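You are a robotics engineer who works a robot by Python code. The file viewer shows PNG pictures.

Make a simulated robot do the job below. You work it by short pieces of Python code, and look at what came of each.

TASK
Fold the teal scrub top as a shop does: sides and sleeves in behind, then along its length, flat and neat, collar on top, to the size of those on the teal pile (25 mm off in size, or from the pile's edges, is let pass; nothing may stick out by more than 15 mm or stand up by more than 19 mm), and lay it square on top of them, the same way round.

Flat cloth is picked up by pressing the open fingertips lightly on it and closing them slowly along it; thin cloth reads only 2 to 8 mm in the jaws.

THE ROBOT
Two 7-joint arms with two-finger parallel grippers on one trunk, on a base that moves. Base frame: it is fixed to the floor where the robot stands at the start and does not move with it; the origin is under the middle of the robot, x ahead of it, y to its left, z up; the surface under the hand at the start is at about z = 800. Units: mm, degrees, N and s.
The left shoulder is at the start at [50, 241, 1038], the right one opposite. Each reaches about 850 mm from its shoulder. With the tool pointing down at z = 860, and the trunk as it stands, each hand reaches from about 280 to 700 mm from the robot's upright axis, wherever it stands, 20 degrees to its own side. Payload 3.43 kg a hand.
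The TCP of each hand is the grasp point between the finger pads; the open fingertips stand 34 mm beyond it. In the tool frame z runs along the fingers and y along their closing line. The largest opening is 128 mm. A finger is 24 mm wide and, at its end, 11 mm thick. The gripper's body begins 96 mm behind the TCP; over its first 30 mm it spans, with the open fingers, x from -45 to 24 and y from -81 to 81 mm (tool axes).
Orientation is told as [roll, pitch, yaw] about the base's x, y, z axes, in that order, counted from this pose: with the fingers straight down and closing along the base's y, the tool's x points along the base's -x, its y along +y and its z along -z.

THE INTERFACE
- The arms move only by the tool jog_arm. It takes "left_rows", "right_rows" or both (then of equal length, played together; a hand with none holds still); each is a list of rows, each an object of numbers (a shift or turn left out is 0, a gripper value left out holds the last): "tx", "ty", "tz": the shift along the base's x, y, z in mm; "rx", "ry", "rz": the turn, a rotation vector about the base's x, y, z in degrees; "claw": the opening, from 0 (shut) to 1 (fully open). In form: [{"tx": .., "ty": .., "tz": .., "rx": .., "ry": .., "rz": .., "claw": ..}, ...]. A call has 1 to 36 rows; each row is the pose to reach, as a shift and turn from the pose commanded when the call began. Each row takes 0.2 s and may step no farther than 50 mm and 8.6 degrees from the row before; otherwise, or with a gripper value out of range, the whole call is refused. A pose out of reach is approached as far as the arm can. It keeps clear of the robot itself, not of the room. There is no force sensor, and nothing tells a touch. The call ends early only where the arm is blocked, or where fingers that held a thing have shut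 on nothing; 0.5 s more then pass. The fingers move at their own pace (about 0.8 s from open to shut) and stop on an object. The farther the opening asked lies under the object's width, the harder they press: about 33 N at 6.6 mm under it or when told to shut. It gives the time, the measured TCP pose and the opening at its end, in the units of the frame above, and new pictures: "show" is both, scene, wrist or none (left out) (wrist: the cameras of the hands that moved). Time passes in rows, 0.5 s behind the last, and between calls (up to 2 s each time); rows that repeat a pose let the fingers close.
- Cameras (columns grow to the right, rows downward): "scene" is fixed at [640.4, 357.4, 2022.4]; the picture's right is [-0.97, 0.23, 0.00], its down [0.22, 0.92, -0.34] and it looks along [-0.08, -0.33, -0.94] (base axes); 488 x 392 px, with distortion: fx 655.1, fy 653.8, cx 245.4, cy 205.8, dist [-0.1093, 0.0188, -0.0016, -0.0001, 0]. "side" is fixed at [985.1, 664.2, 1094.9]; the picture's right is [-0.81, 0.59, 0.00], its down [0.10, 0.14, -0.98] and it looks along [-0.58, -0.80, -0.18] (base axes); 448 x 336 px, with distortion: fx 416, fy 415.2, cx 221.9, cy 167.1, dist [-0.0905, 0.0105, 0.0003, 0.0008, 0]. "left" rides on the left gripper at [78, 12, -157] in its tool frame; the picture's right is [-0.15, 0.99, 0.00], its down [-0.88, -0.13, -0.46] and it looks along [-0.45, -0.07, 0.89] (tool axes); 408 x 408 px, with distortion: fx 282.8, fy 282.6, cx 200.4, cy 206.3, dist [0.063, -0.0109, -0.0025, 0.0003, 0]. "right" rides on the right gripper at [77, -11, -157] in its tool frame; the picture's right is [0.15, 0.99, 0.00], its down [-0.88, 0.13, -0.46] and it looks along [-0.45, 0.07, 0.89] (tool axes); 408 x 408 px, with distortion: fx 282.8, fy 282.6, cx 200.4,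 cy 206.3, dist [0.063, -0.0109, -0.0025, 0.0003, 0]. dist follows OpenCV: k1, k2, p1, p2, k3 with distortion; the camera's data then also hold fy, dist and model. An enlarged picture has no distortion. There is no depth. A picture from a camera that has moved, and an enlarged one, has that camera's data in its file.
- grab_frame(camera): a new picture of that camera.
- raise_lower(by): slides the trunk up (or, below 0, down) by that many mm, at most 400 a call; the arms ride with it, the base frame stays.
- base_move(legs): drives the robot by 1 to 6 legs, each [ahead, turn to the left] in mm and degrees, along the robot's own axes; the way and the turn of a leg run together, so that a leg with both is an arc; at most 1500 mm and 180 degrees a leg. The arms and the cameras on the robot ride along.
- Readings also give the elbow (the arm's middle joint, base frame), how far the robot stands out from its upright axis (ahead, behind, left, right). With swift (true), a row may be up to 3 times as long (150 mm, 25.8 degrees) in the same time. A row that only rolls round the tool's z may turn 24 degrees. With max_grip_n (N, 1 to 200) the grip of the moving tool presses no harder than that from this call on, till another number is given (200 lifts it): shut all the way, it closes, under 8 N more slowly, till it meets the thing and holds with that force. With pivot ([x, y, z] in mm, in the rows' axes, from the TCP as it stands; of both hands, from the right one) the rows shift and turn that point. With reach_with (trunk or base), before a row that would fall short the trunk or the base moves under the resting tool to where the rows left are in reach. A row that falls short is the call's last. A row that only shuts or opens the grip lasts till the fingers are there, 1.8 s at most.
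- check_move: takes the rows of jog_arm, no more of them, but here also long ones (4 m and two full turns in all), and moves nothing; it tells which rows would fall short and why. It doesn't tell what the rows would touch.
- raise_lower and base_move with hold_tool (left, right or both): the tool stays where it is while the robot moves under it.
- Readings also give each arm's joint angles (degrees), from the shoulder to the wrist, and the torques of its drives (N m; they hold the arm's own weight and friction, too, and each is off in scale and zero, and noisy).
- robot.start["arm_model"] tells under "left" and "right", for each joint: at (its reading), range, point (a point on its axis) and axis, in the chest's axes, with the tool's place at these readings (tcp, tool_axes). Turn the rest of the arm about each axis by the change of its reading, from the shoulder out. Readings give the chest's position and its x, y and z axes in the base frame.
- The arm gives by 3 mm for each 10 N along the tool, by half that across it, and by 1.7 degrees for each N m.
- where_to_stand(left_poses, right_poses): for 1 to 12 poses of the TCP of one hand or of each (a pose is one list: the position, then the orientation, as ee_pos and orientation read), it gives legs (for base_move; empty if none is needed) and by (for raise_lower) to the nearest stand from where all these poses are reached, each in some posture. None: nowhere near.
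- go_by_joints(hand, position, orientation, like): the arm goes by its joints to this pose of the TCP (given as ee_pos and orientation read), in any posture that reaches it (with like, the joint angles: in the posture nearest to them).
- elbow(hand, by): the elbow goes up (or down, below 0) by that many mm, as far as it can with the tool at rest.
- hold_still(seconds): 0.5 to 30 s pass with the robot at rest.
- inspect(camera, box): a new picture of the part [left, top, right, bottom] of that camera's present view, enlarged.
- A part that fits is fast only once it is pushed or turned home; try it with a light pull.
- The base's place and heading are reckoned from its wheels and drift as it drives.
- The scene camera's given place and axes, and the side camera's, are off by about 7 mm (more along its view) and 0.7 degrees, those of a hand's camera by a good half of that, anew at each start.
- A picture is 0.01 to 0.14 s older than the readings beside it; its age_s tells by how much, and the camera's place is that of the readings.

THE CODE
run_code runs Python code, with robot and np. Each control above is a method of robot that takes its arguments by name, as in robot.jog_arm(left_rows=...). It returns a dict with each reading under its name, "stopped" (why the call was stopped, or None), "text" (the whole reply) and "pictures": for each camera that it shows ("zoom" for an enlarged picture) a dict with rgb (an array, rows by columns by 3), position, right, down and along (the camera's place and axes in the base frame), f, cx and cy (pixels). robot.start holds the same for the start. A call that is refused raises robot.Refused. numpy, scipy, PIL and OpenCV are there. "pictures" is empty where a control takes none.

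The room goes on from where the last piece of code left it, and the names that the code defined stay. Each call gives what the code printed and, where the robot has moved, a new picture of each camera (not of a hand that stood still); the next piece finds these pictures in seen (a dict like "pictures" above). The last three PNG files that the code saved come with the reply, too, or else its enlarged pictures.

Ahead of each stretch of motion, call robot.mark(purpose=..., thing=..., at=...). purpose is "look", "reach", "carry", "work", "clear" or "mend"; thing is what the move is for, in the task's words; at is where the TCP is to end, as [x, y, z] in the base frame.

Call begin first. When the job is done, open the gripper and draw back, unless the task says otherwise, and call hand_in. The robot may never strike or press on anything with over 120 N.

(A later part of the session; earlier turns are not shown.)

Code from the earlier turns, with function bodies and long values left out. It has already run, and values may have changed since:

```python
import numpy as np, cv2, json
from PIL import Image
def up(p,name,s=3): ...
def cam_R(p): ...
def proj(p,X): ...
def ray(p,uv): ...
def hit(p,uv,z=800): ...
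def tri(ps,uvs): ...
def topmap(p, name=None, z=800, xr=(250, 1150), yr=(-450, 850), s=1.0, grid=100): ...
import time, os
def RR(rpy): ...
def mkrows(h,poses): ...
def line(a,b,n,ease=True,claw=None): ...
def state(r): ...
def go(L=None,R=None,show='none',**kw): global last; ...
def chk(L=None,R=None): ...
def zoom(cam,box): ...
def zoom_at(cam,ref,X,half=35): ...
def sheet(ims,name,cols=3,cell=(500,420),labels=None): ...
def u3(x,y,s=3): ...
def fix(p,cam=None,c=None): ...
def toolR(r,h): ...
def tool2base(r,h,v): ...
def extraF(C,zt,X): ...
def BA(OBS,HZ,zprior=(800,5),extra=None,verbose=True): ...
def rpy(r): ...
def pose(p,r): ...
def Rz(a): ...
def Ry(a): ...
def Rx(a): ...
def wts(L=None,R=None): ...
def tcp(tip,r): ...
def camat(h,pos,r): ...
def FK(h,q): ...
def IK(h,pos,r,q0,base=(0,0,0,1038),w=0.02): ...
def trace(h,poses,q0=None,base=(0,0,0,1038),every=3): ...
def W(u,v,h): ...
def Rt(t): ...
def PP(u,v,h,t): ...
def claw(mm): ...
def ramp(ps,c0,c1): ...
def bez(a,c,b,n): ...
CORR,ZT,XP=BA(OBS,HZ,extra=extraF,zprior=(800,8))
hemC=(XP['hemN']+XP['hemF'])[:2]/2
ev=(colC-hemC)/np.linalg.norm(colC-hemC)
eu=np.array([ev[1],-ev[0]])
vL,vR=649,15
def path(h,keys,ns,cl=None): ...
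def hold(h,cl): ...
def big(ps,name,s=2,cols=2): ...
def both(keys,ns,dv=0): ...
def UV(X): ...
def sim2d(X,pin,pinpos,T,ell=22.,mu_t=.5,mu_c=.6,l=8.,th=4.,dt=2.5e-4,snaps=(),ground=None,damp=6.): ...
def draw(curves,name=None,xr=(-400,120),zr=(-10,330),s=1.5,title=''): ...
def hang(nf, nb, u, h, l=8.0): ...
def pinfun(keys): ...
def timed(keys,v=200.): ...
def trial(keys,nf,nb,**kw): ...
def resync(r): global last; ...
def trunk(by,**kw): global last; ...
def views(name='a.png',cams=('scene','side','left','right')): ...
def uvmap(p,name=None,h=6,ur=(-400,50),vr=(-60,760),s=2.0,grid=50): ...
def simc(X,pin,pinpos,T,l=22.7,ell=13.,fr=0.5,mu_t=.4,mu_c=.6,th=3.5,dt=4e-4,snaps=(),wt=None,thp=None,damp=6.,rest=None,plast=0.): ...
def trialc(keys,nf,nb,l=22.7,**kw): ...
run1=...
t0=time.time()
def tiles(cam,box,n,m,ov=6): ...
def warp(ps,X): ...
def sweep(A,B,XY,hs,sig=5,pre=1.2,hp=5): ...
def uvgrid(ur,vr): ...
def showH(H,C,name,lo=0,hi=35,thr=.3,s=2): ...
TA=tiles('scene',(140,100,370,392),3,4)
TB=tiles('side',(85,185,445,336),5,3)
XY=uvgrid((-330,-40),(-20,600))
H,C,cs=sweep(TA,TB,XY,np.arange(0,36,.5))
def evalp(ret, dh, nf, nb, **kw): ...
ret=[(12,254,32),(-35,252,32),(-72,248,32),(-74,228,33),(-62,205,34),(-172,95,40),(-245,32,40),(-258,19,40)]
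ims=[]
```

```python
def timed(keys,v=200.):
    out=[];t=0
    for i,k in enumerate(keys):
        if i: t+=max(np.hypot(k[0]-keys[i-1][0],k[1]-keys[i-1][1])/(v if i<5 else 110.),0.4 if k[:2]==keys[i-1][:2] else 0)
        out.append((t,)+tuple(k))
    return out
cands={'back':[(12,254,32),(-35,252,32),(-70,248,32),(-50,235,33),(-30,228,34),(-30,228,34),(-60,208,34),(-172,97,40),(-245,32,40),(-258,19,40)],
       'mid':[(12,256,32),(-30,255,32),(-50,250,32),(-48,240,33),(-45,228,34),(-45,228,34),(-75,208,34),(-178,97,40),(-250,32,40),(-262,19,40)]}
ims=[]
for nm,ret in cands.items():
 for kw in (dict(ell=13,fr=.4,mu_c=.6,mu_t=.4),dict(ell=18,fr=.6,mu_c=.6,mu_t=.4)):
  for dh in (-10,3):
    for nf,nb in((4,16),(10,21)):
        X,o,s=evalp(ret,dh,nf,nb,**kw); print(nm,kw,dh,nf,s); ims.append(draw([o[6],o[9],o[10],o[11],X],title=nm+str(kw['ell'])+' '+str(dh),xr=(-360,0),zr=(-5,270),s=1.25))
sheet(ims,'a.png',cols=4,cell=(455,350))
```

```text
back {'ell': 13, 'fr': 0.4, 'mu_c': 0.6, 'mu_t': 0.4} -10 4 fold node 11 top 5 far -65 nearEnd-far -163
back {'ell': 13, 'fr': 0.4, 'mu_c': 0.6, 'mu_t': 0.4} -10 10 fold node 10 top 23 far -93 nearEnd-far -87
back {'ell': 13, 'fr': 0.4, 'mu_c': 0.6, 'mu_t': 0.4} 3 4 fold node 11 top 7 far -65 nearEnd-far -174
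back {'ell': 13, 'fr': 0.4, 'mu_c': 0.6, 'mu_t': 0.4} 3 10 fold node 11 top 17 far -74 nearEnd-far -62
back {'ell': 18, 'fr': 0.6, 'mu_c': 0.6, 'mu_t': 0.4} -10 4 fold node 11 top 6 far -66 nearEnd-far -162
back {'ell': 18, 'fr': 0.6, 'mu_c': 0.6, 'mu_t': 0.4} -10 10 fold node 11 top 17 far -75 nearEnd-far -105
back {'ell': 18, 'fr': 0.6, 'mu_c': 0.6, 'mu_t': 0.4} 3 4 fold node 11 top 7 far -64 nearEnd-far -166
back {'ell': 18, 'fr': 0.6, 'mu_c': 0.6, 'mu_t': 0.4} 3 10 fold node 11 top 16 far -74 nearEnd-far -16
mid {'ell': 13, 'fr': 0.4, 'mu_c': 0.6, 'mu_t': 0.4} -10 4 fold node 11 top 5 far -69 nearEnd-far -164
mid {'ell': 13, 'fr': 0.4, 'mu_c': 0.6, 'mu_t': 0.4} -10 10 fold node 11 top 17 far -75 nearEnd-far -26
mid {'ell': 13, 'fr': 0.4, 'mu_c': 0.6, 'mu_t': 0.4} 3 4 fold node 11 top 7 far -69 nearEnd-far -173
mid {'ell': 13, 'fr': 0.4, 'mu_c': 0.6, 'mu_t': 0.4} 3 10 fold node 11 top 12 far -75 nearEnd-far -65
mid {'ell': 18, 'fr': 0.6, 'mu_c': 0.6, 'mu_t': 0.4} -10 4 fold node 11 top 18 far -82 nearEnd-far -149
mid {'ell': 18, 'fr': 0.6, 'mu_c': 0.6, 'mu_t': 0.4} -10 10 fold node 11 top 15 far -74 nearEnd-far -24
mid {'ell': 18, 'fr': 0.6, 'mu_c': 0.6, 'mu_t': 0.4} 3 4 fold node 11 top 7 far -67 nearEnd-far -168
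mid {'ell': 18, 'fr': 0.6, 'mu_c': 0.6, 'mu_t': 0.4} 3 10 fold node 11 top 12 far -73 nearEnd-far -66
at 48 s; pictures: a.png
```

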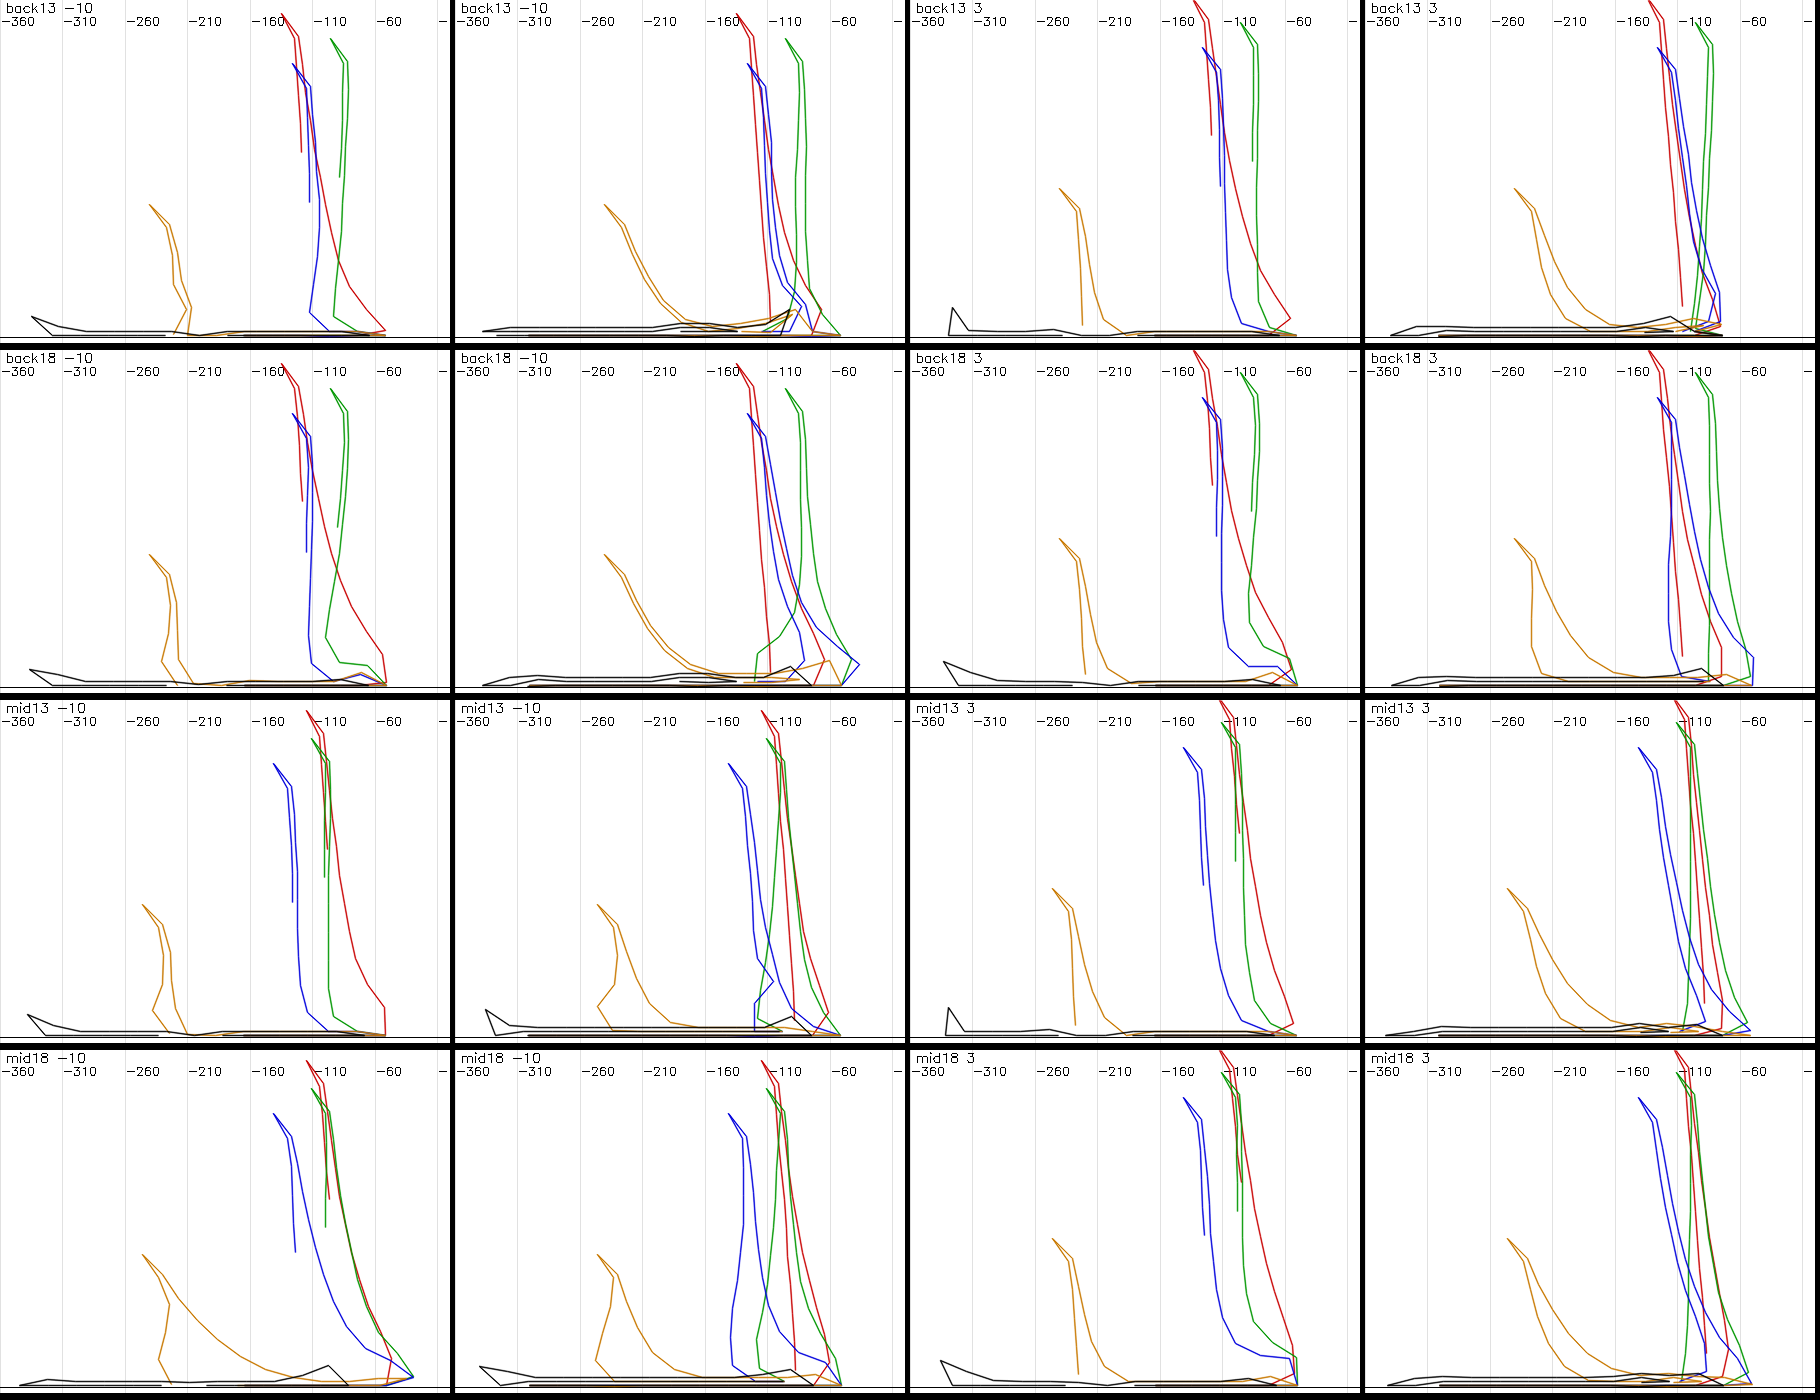

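```python
def evalq(ret,dh,flap,body,l,**kw):
    nf=int(round((flap+22.7)/l))-1; nb=int(round((body+22.7)/l))-1
    first=[(-305,512,15),(-300,497,16),(-275,489,18),(-245,472,20),(-64,290,32)]
    X,o=trialc(first+[first[-1]],nf,nb,l=l,**kw)
    s=(np.arange(nb+2))*l; Xb=X[nf+1:]; B=np.interp(272.4+45,s,Xb[:,0])+45
    keys=first+[first[-1]]+[(B+a,b+(dh+22.7-l-3 if b>60 else 0),c) for a,b,c in ret]; keys.append(keys[-1])
    X,o=trialc(keys,nf,nb,l=l,**kw); k=int(X[:,0].argmax())-(nf+1)
    return X,o,'B %.0f foldmat %.0f W %.0f top %.0f far %.0f sleeveShort %.0f'%(B,k*l-136.2,X[:,0].max()-X[:nf+6,0].min(),X[nf+4:,1].max(),X[:,0].max(),(nf+1)*l-(X[0,0]-X[nf+1,0]))
cands={'back':[(0,268,32),(-35,256,32),(-65,250,32),(-45,247,32),(-28,243,33),(-48,222,34),(-175,97,40),(-240,30,40),(-250,19,40)],
       'plain':[(0,268,32),(-30,257,32),(-48,250,32),(-52,243,32),(-57,234,33),(-66,222,34),(-178,97,40),(-240,30,40),(-250,19,40)]}
ims=[]
for nm,ret in cands.items():
 for l,kw in ((22.7,dict(ell=14,fr=.4)),(22.7,dict(ell=19,fr=.6)),(11.35,dict(ell=13,fr=.3,dt=3e-4))):
  for dh in (-8,0):
    X,o,s=evalq(ret,dh,227,476,l,**kw); print(nm,l,kw,dh,s); ims.append(draw([o[7],o[9],o[10],o[11],X],title=nm+str(kw['ell'])+' '+str(dh),xr=(-360,0),zr=(-5,270),s=1.25))
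sheet(ims,'a.png',cols=4,cell=(455,350))
```

```text
back 22.7 {'ell': 14, 'fr': 0.4} -8 B -75 foldmat 136 W 271 top 12 far -78 sleeveShort 96
back 22.7 {'ell': 14, 'fr': 0.4} 0 B -75 foldmat 136 W 272 top 12 far -79 sleeveShort 49
back 22.7 {'ell': 19, 'fr': 0.6} -8 B -74 foldmat 136 W 271 top 12 far -77 sleeveShort 96
back 22.7 {'ell': 19, 'fr': 0.6} 0 B -74 foldmat 136 W 272 top 12 far -77 sleeveShort 49
back 11.35 {'ell': 13, 'fr': 0.3, 'dt': 0.0003} -8 B -91 foldmat 136 W 265 top 19 far -91 sleeveShort 58
back 11.35 {'ell': 13, 'fr': 0.3, 'dt': 0.0003} 0 B -91 foldmat 136 W 264 top 12 far -91 sleeveShort 48
plain 22.7 {'ell': 14, 'fr': 0.4} -8 B -75 foldmat 136 W 254 top 8 far -75 sleeveShort 80
plain 22.7 {'ell': 14, 'fr': 0.4} 0 B -75 foldmat 136 W 258 top 9 far -75 sleeveShort 82
plain 22.7 {'ell': 19, 'fr': 0.6} -8 B -74 foldmat 136 W 273 top 12 far -75 sleeveShort 27
plain 22.7 {'ell': 19, 'fr': 0.6} 0 B -74 foldmat 136 W 275 top 16 far -78 sleeveShort 29
plain 11.35 {'ell': 13, 'fr': 0.3, 'dt': 0.0003} -8 B -91 foldmat 136 W 274 top 13 far -90 sleeveShort 29
plain 11.35 {'ell': 13, 'fr': 0.3, 'dt': 0.0003} 0 B -91 foldmat 136 W 275 top 12 far -90 sleeveShort 35
at 48 s; pictures: a.png
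```

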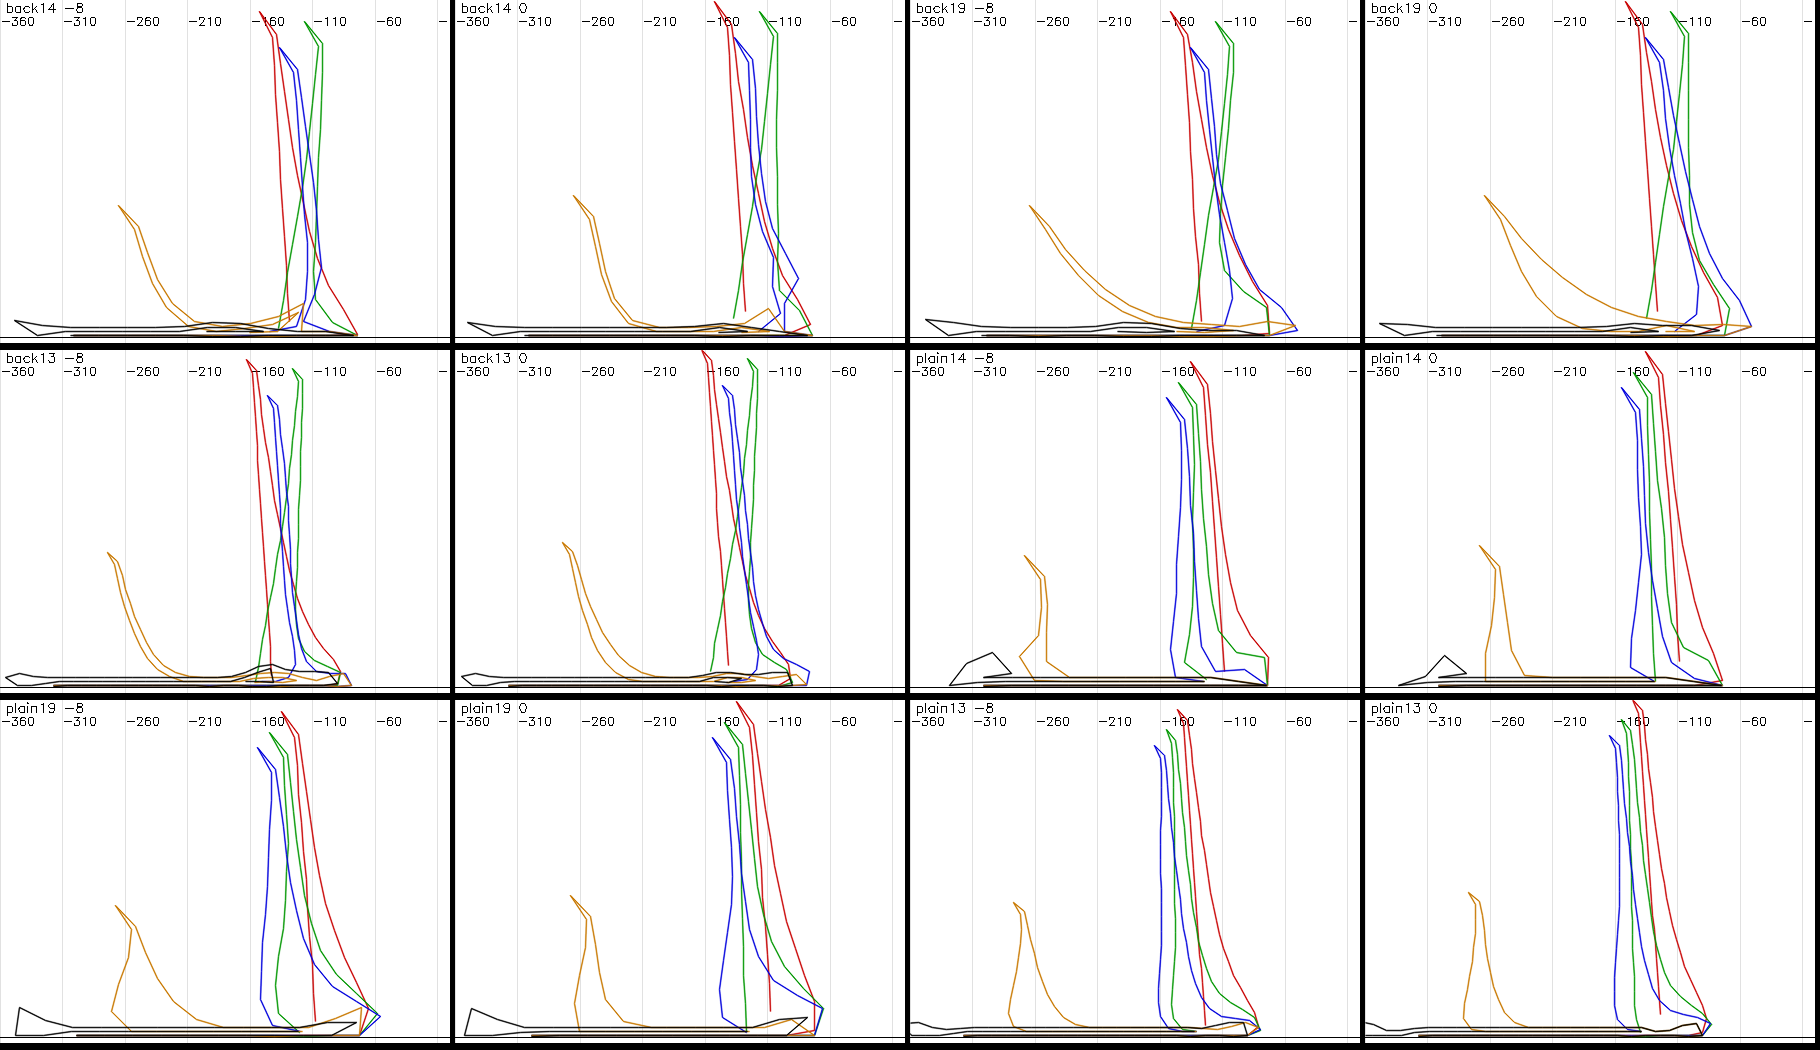

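```python
P0=(-27,246,33)
cands={'pause':[(0,268,32),(-35,256,32),(-62,251,32),(-45,249,32),P0,P0,P0,P0,(-33,236,33),(-50,222,34),(-177,97,40),(-240,30,40),(-250,19,40)],
 'slow':[(0,268,32),(-20,260,32),(-36,255,32),(-38,252,32),(-38,250,32),(-38,250,32),(-38,250,32),(-38,250,32),(-39,238,33),(-53,222,34),(-177,97,40),(-240,30,40),(-250,19,40)]}
ims=[]
for nm,ret in cands.items():
 for l,kw in ((22.7,dict(ell=14,fr=.4)),(22.7,dict(ell=19,fr=.6)),(11.35,dict(ell=13,fr=.3,dt=3e-4))):
  for dh in (-8,0):
    X,o,s=evalq(ret,dh,227,476,l,**kw); print(nm,l,kw,dh,s); ims.append(draw([o[7],o[12],o[14],o[15],X],title=nm+str(kw['ell'])+' '+str(dh),xr=(-380,-20),zr=(-5,270),s=1.25))
sheet(ims,'a.png',cols=4,cell=(455,350))
```

```text
pause 22.7 {'ell': 14, 'fr': 0.4} -8 B -75 foldmat 136 W 272 top 11 far -77 sleeveShort 7
pause 22.7 {'ell': 14, 'fr': 0.4} 0 B -75 foldmat 136 W 268 top 9 far -75 sleeveShort 17
pause 22.7 {'ell': 19, 'fr': 0.6} -8 B -74 foldmat 136 W 272 top 12 far -77 sleeveShort 48
pause 22.7 {'ell': 19, 'fr': 0.6} 0 B -74 foldmat 136 W 272 top 12 far -77 sleeveShort 48
pause 11.35 {'ell': 13, 'fr': 0.3, 'dt': 0.0003} -8 B -91 foldmat 136 W 270 top 13 far -90 sleeveShort 18
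pause 11.35 {'ell': 13, 'fr': 0.3, 'dt': 0.0003} 0 B -91 foldmat 136 W 270 top 13 far -90 sleeveShort 18
slow 22.7 {'ell': 14, 'fr': 0.4} -8 B -75 foldmat 136 W 272 top 12 far -78 sleeveShort 49
slow 22.7 {'ell': 14, 'fr': 0.4} 0 B -75 foldmat 136 W 272 top 12 far -79 sleeveShort 49
slow 22.7 {'ell': 19, 'fr': 0.6} -8 B -74 foldmat 136 W 272 top 12 far -77 sleeveShort 49
slow 22.7 {'ell': 19, 'fr': 0.6} 0 B -74 foldmat 136 W 272 top 12 far -77 sleeveShort 48
slow 11.35 {'ell': 13, 'fr': 0.3, 'dt': 0.0003} -8 B -91 foldmat 136 W 264 top 13 far -91 sleeveShort 47
slow 11.35 {'ell': 13, 'fr': 0.3, 'dt': 0.0003} 0 B -91 foldmat 136 W 264 top 13 far -91 sleeveShort 47
at 48 s; pictures: a.png
```

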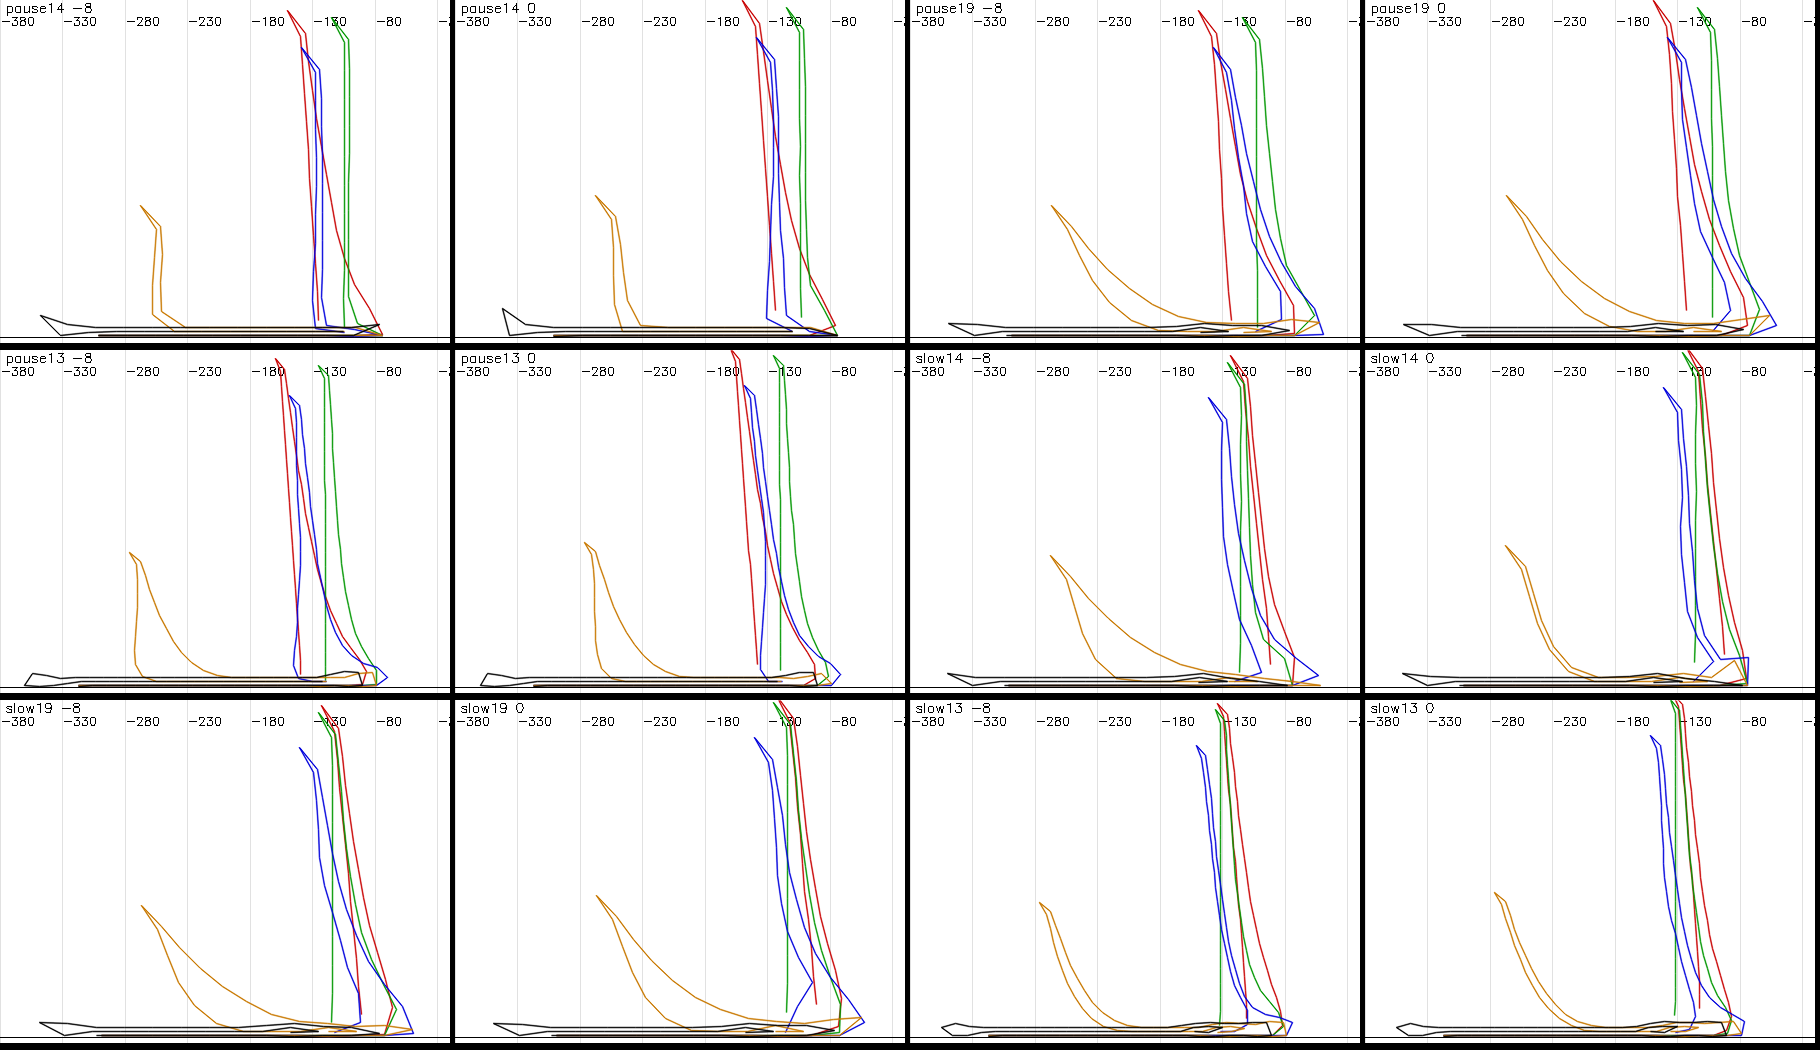

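```python
def both(keys,ns,dv=1.5):
    L=path('left',[PP(k[0],vL+dv,k[1]+(k[3] if len(k)>3 else 0),k[2]) for k in keys],ns); R=path('right',[PP(k[0],vR-dv,k[1]-(k[3] if len(k)>3 else 0),k[2]) for k in keys],ns); return L,R
Lp,Rp=both([(-280,35,39,0),(-205,108,36,2),(-88,235,32,4),(-58,285,32,4)],[1,4,6,3])
c=chk(Lp,Rp)
if 'every row' in c['text']:
    robot.mark(purpose='mend',thing='teal scrub top: far side fold came out too narrow, lay it anew',at=[float(v) for v in Lp[-1][0]])
    r=go(Lp,Rp); print(r['left_elbow'],r['right_elbow'])
    Ve=views()
    a=zoom('scene',[110,100,310,260]); b=zoom('scene',[160,232,360,392])
    m1=uvmap([Ve['scene'],a,b],h=5); m2=uvmap(Ve['left'],h=5,ur=(-350,50))
    Image.fromarray(np.vstack([m1,m2])).save('b.png')
```

```text
every row is in reach
left [642.3, 389.6, 1115.9] [32.2, 0.2, -87.5] open 6.5 | cmd [ 642.8  390.2 1116. ] | q [110.5, 53.6, -98.3, 76.4, 85.8, -71.9, -63.8] tq [14.51, -2.98, 6.93, -2.45, -0.68, 0.24, 0.05]
right [672.0, -245.8, 1107.5] [32.2, 0.0, -87.2] open 6.1 | cmd [ 672.6 -246.1 1108. ] | q [102.3, 37.6, -87.9, 74.2, -101.3, 75.2, -54.8] tq [11.94, 0.31, 5.99, 0.05, -0.89, -0.76, -0.01]
t 51.6 stopped None chest [0.1, 0.1, 1188.1] base [-1.9, 3.4, 0.1]
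[238.0, 479.0, 1255.0] [302.0, -415.0, 1244.0]
at 53 s; pictures: scene, right, left, side, a.png, b.png
```

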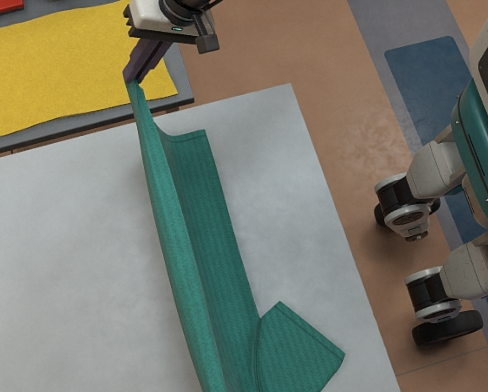

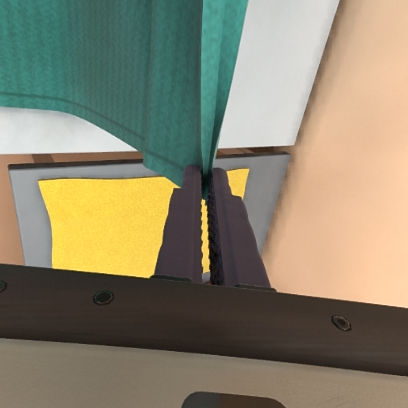

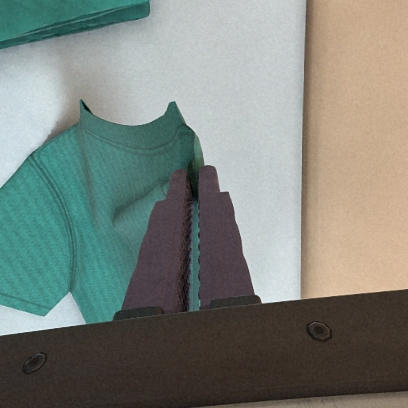

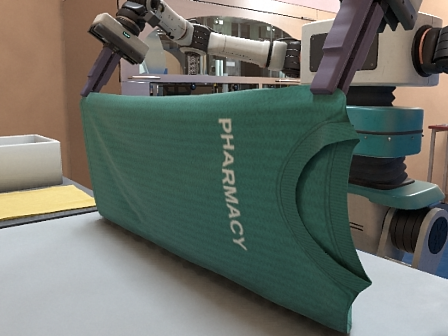

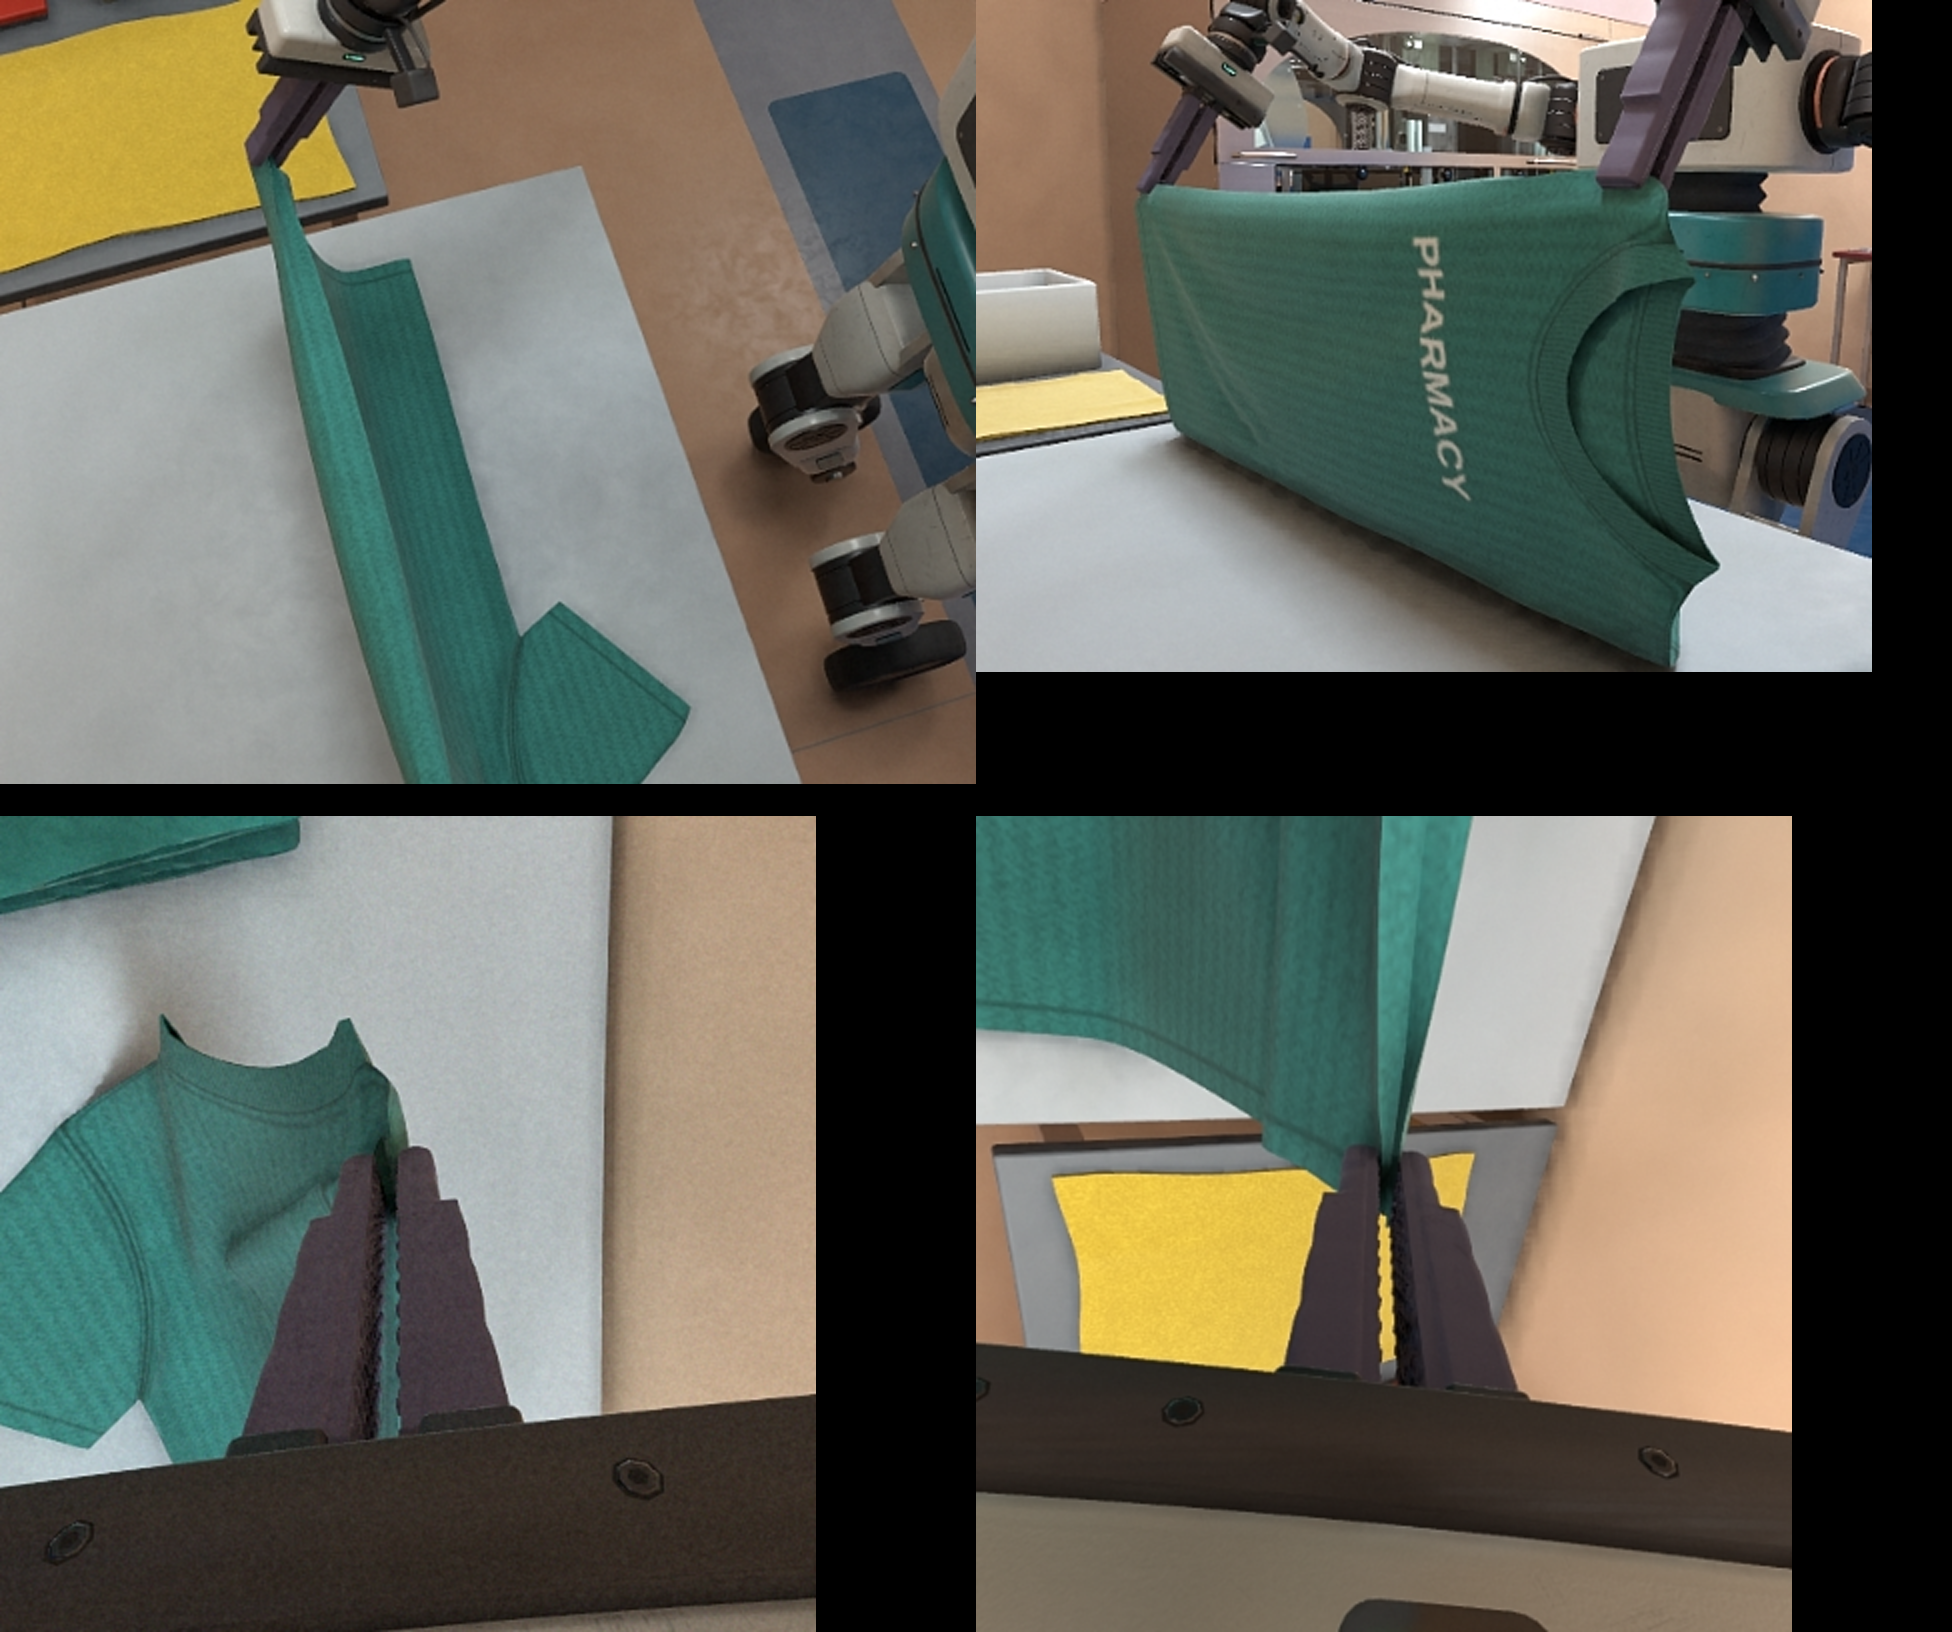

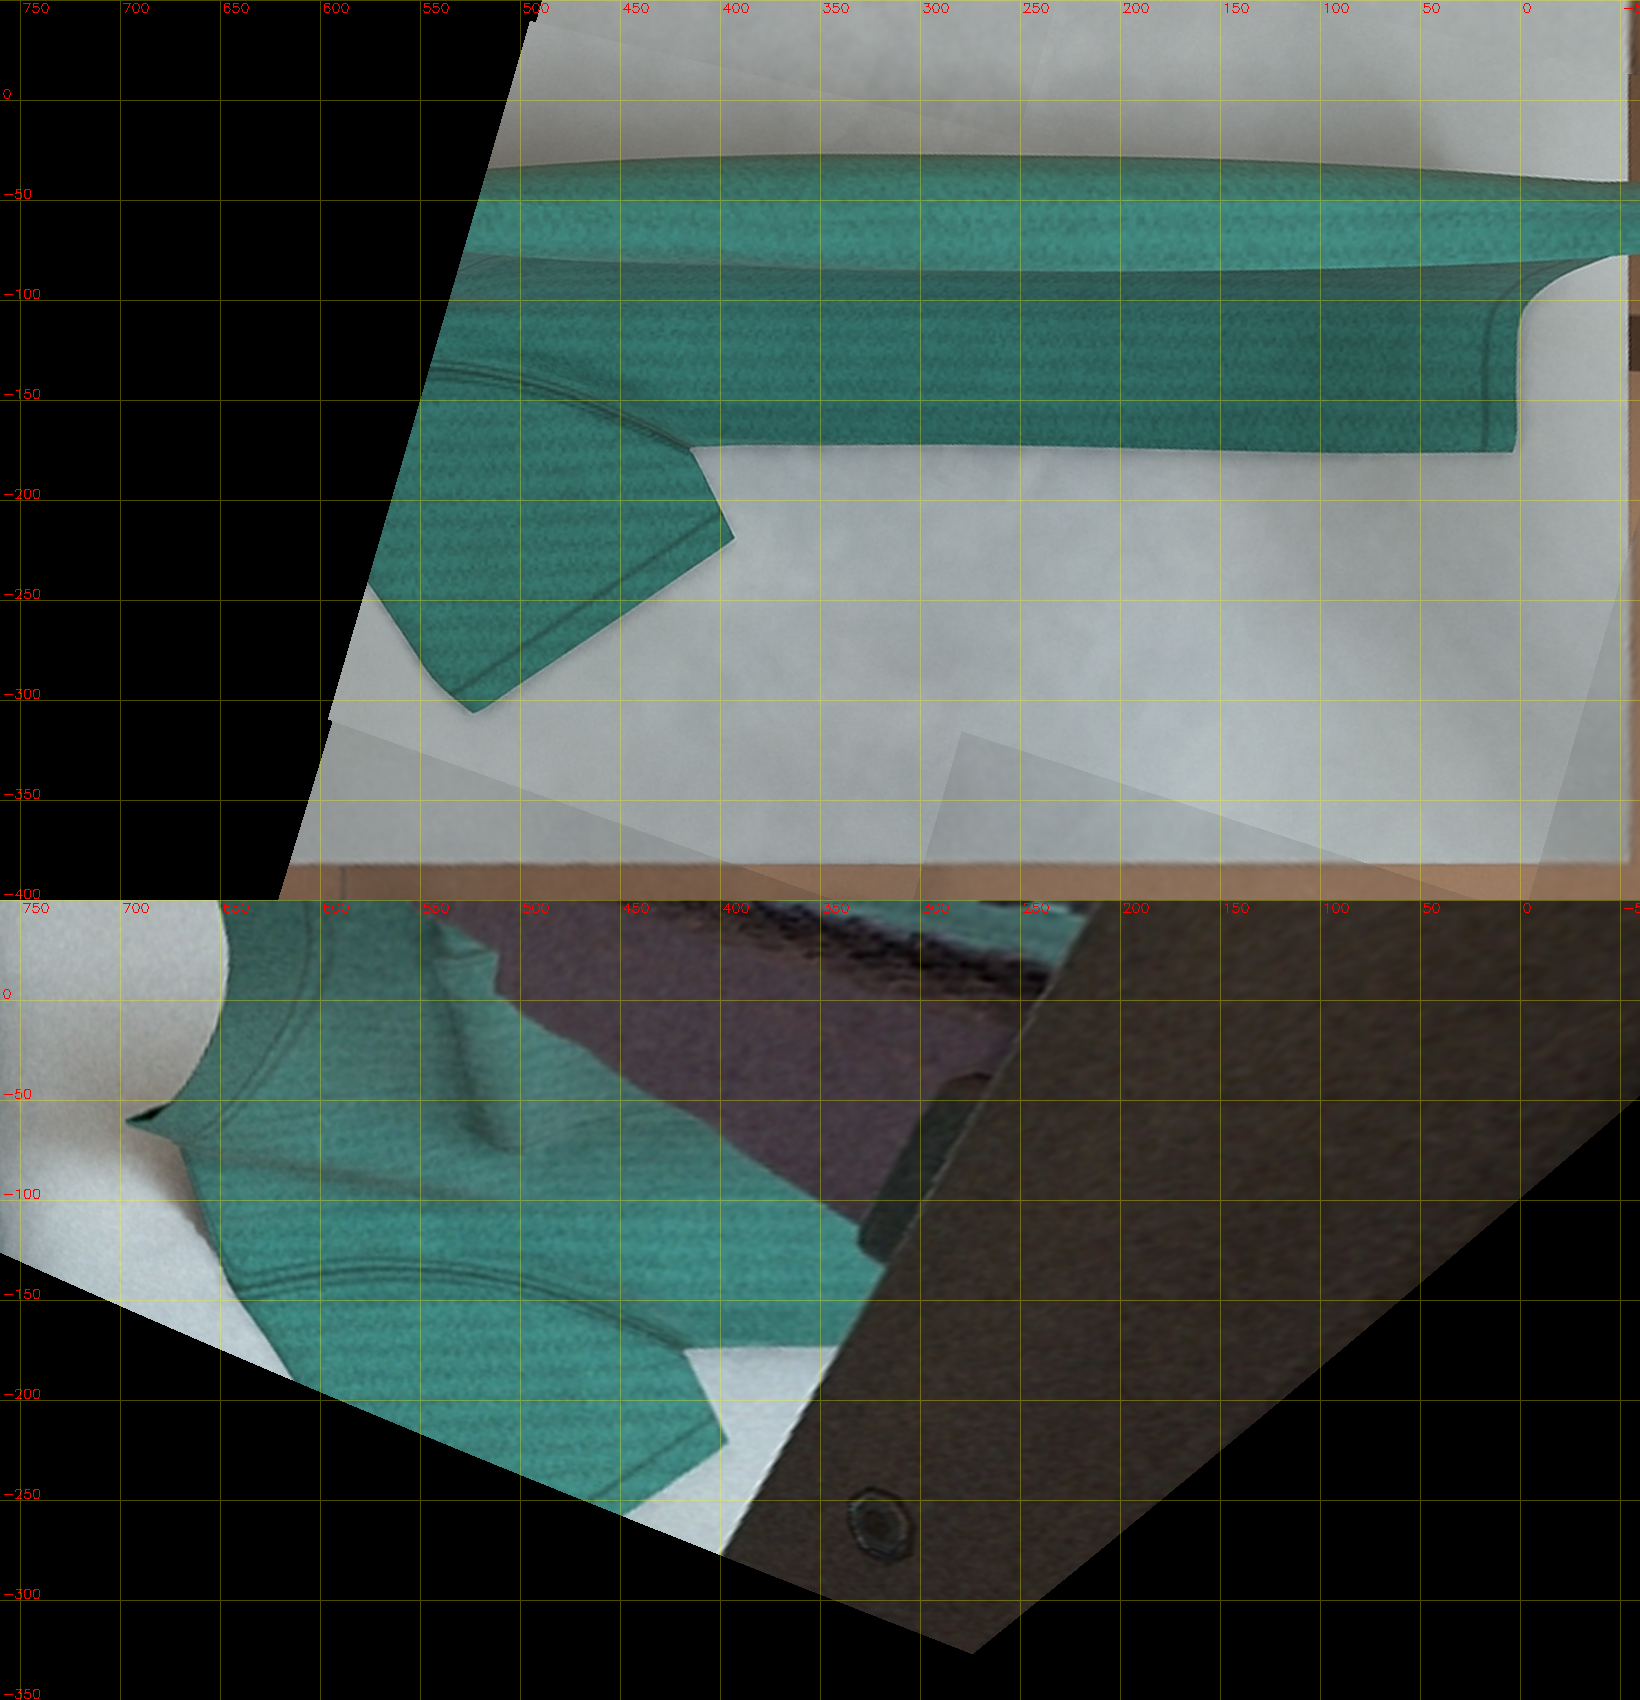

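```python
a=zoom('left',[80,150,200,290]); b=zoom('scene',[195,312,295,392]); c=zoom('right',[100,60,240,200]); d=zoom('side',[215,216,375,336])
for p in(a,b): p['rgb']=np.clip((p['rgb'].astype(float)-30)*1.9,0,255).astype(np.uint8)
big([a,b,c,d],'a.png'); T2=(a,b,c,d)
```

```text
at 53 s; pictures: a.png
```

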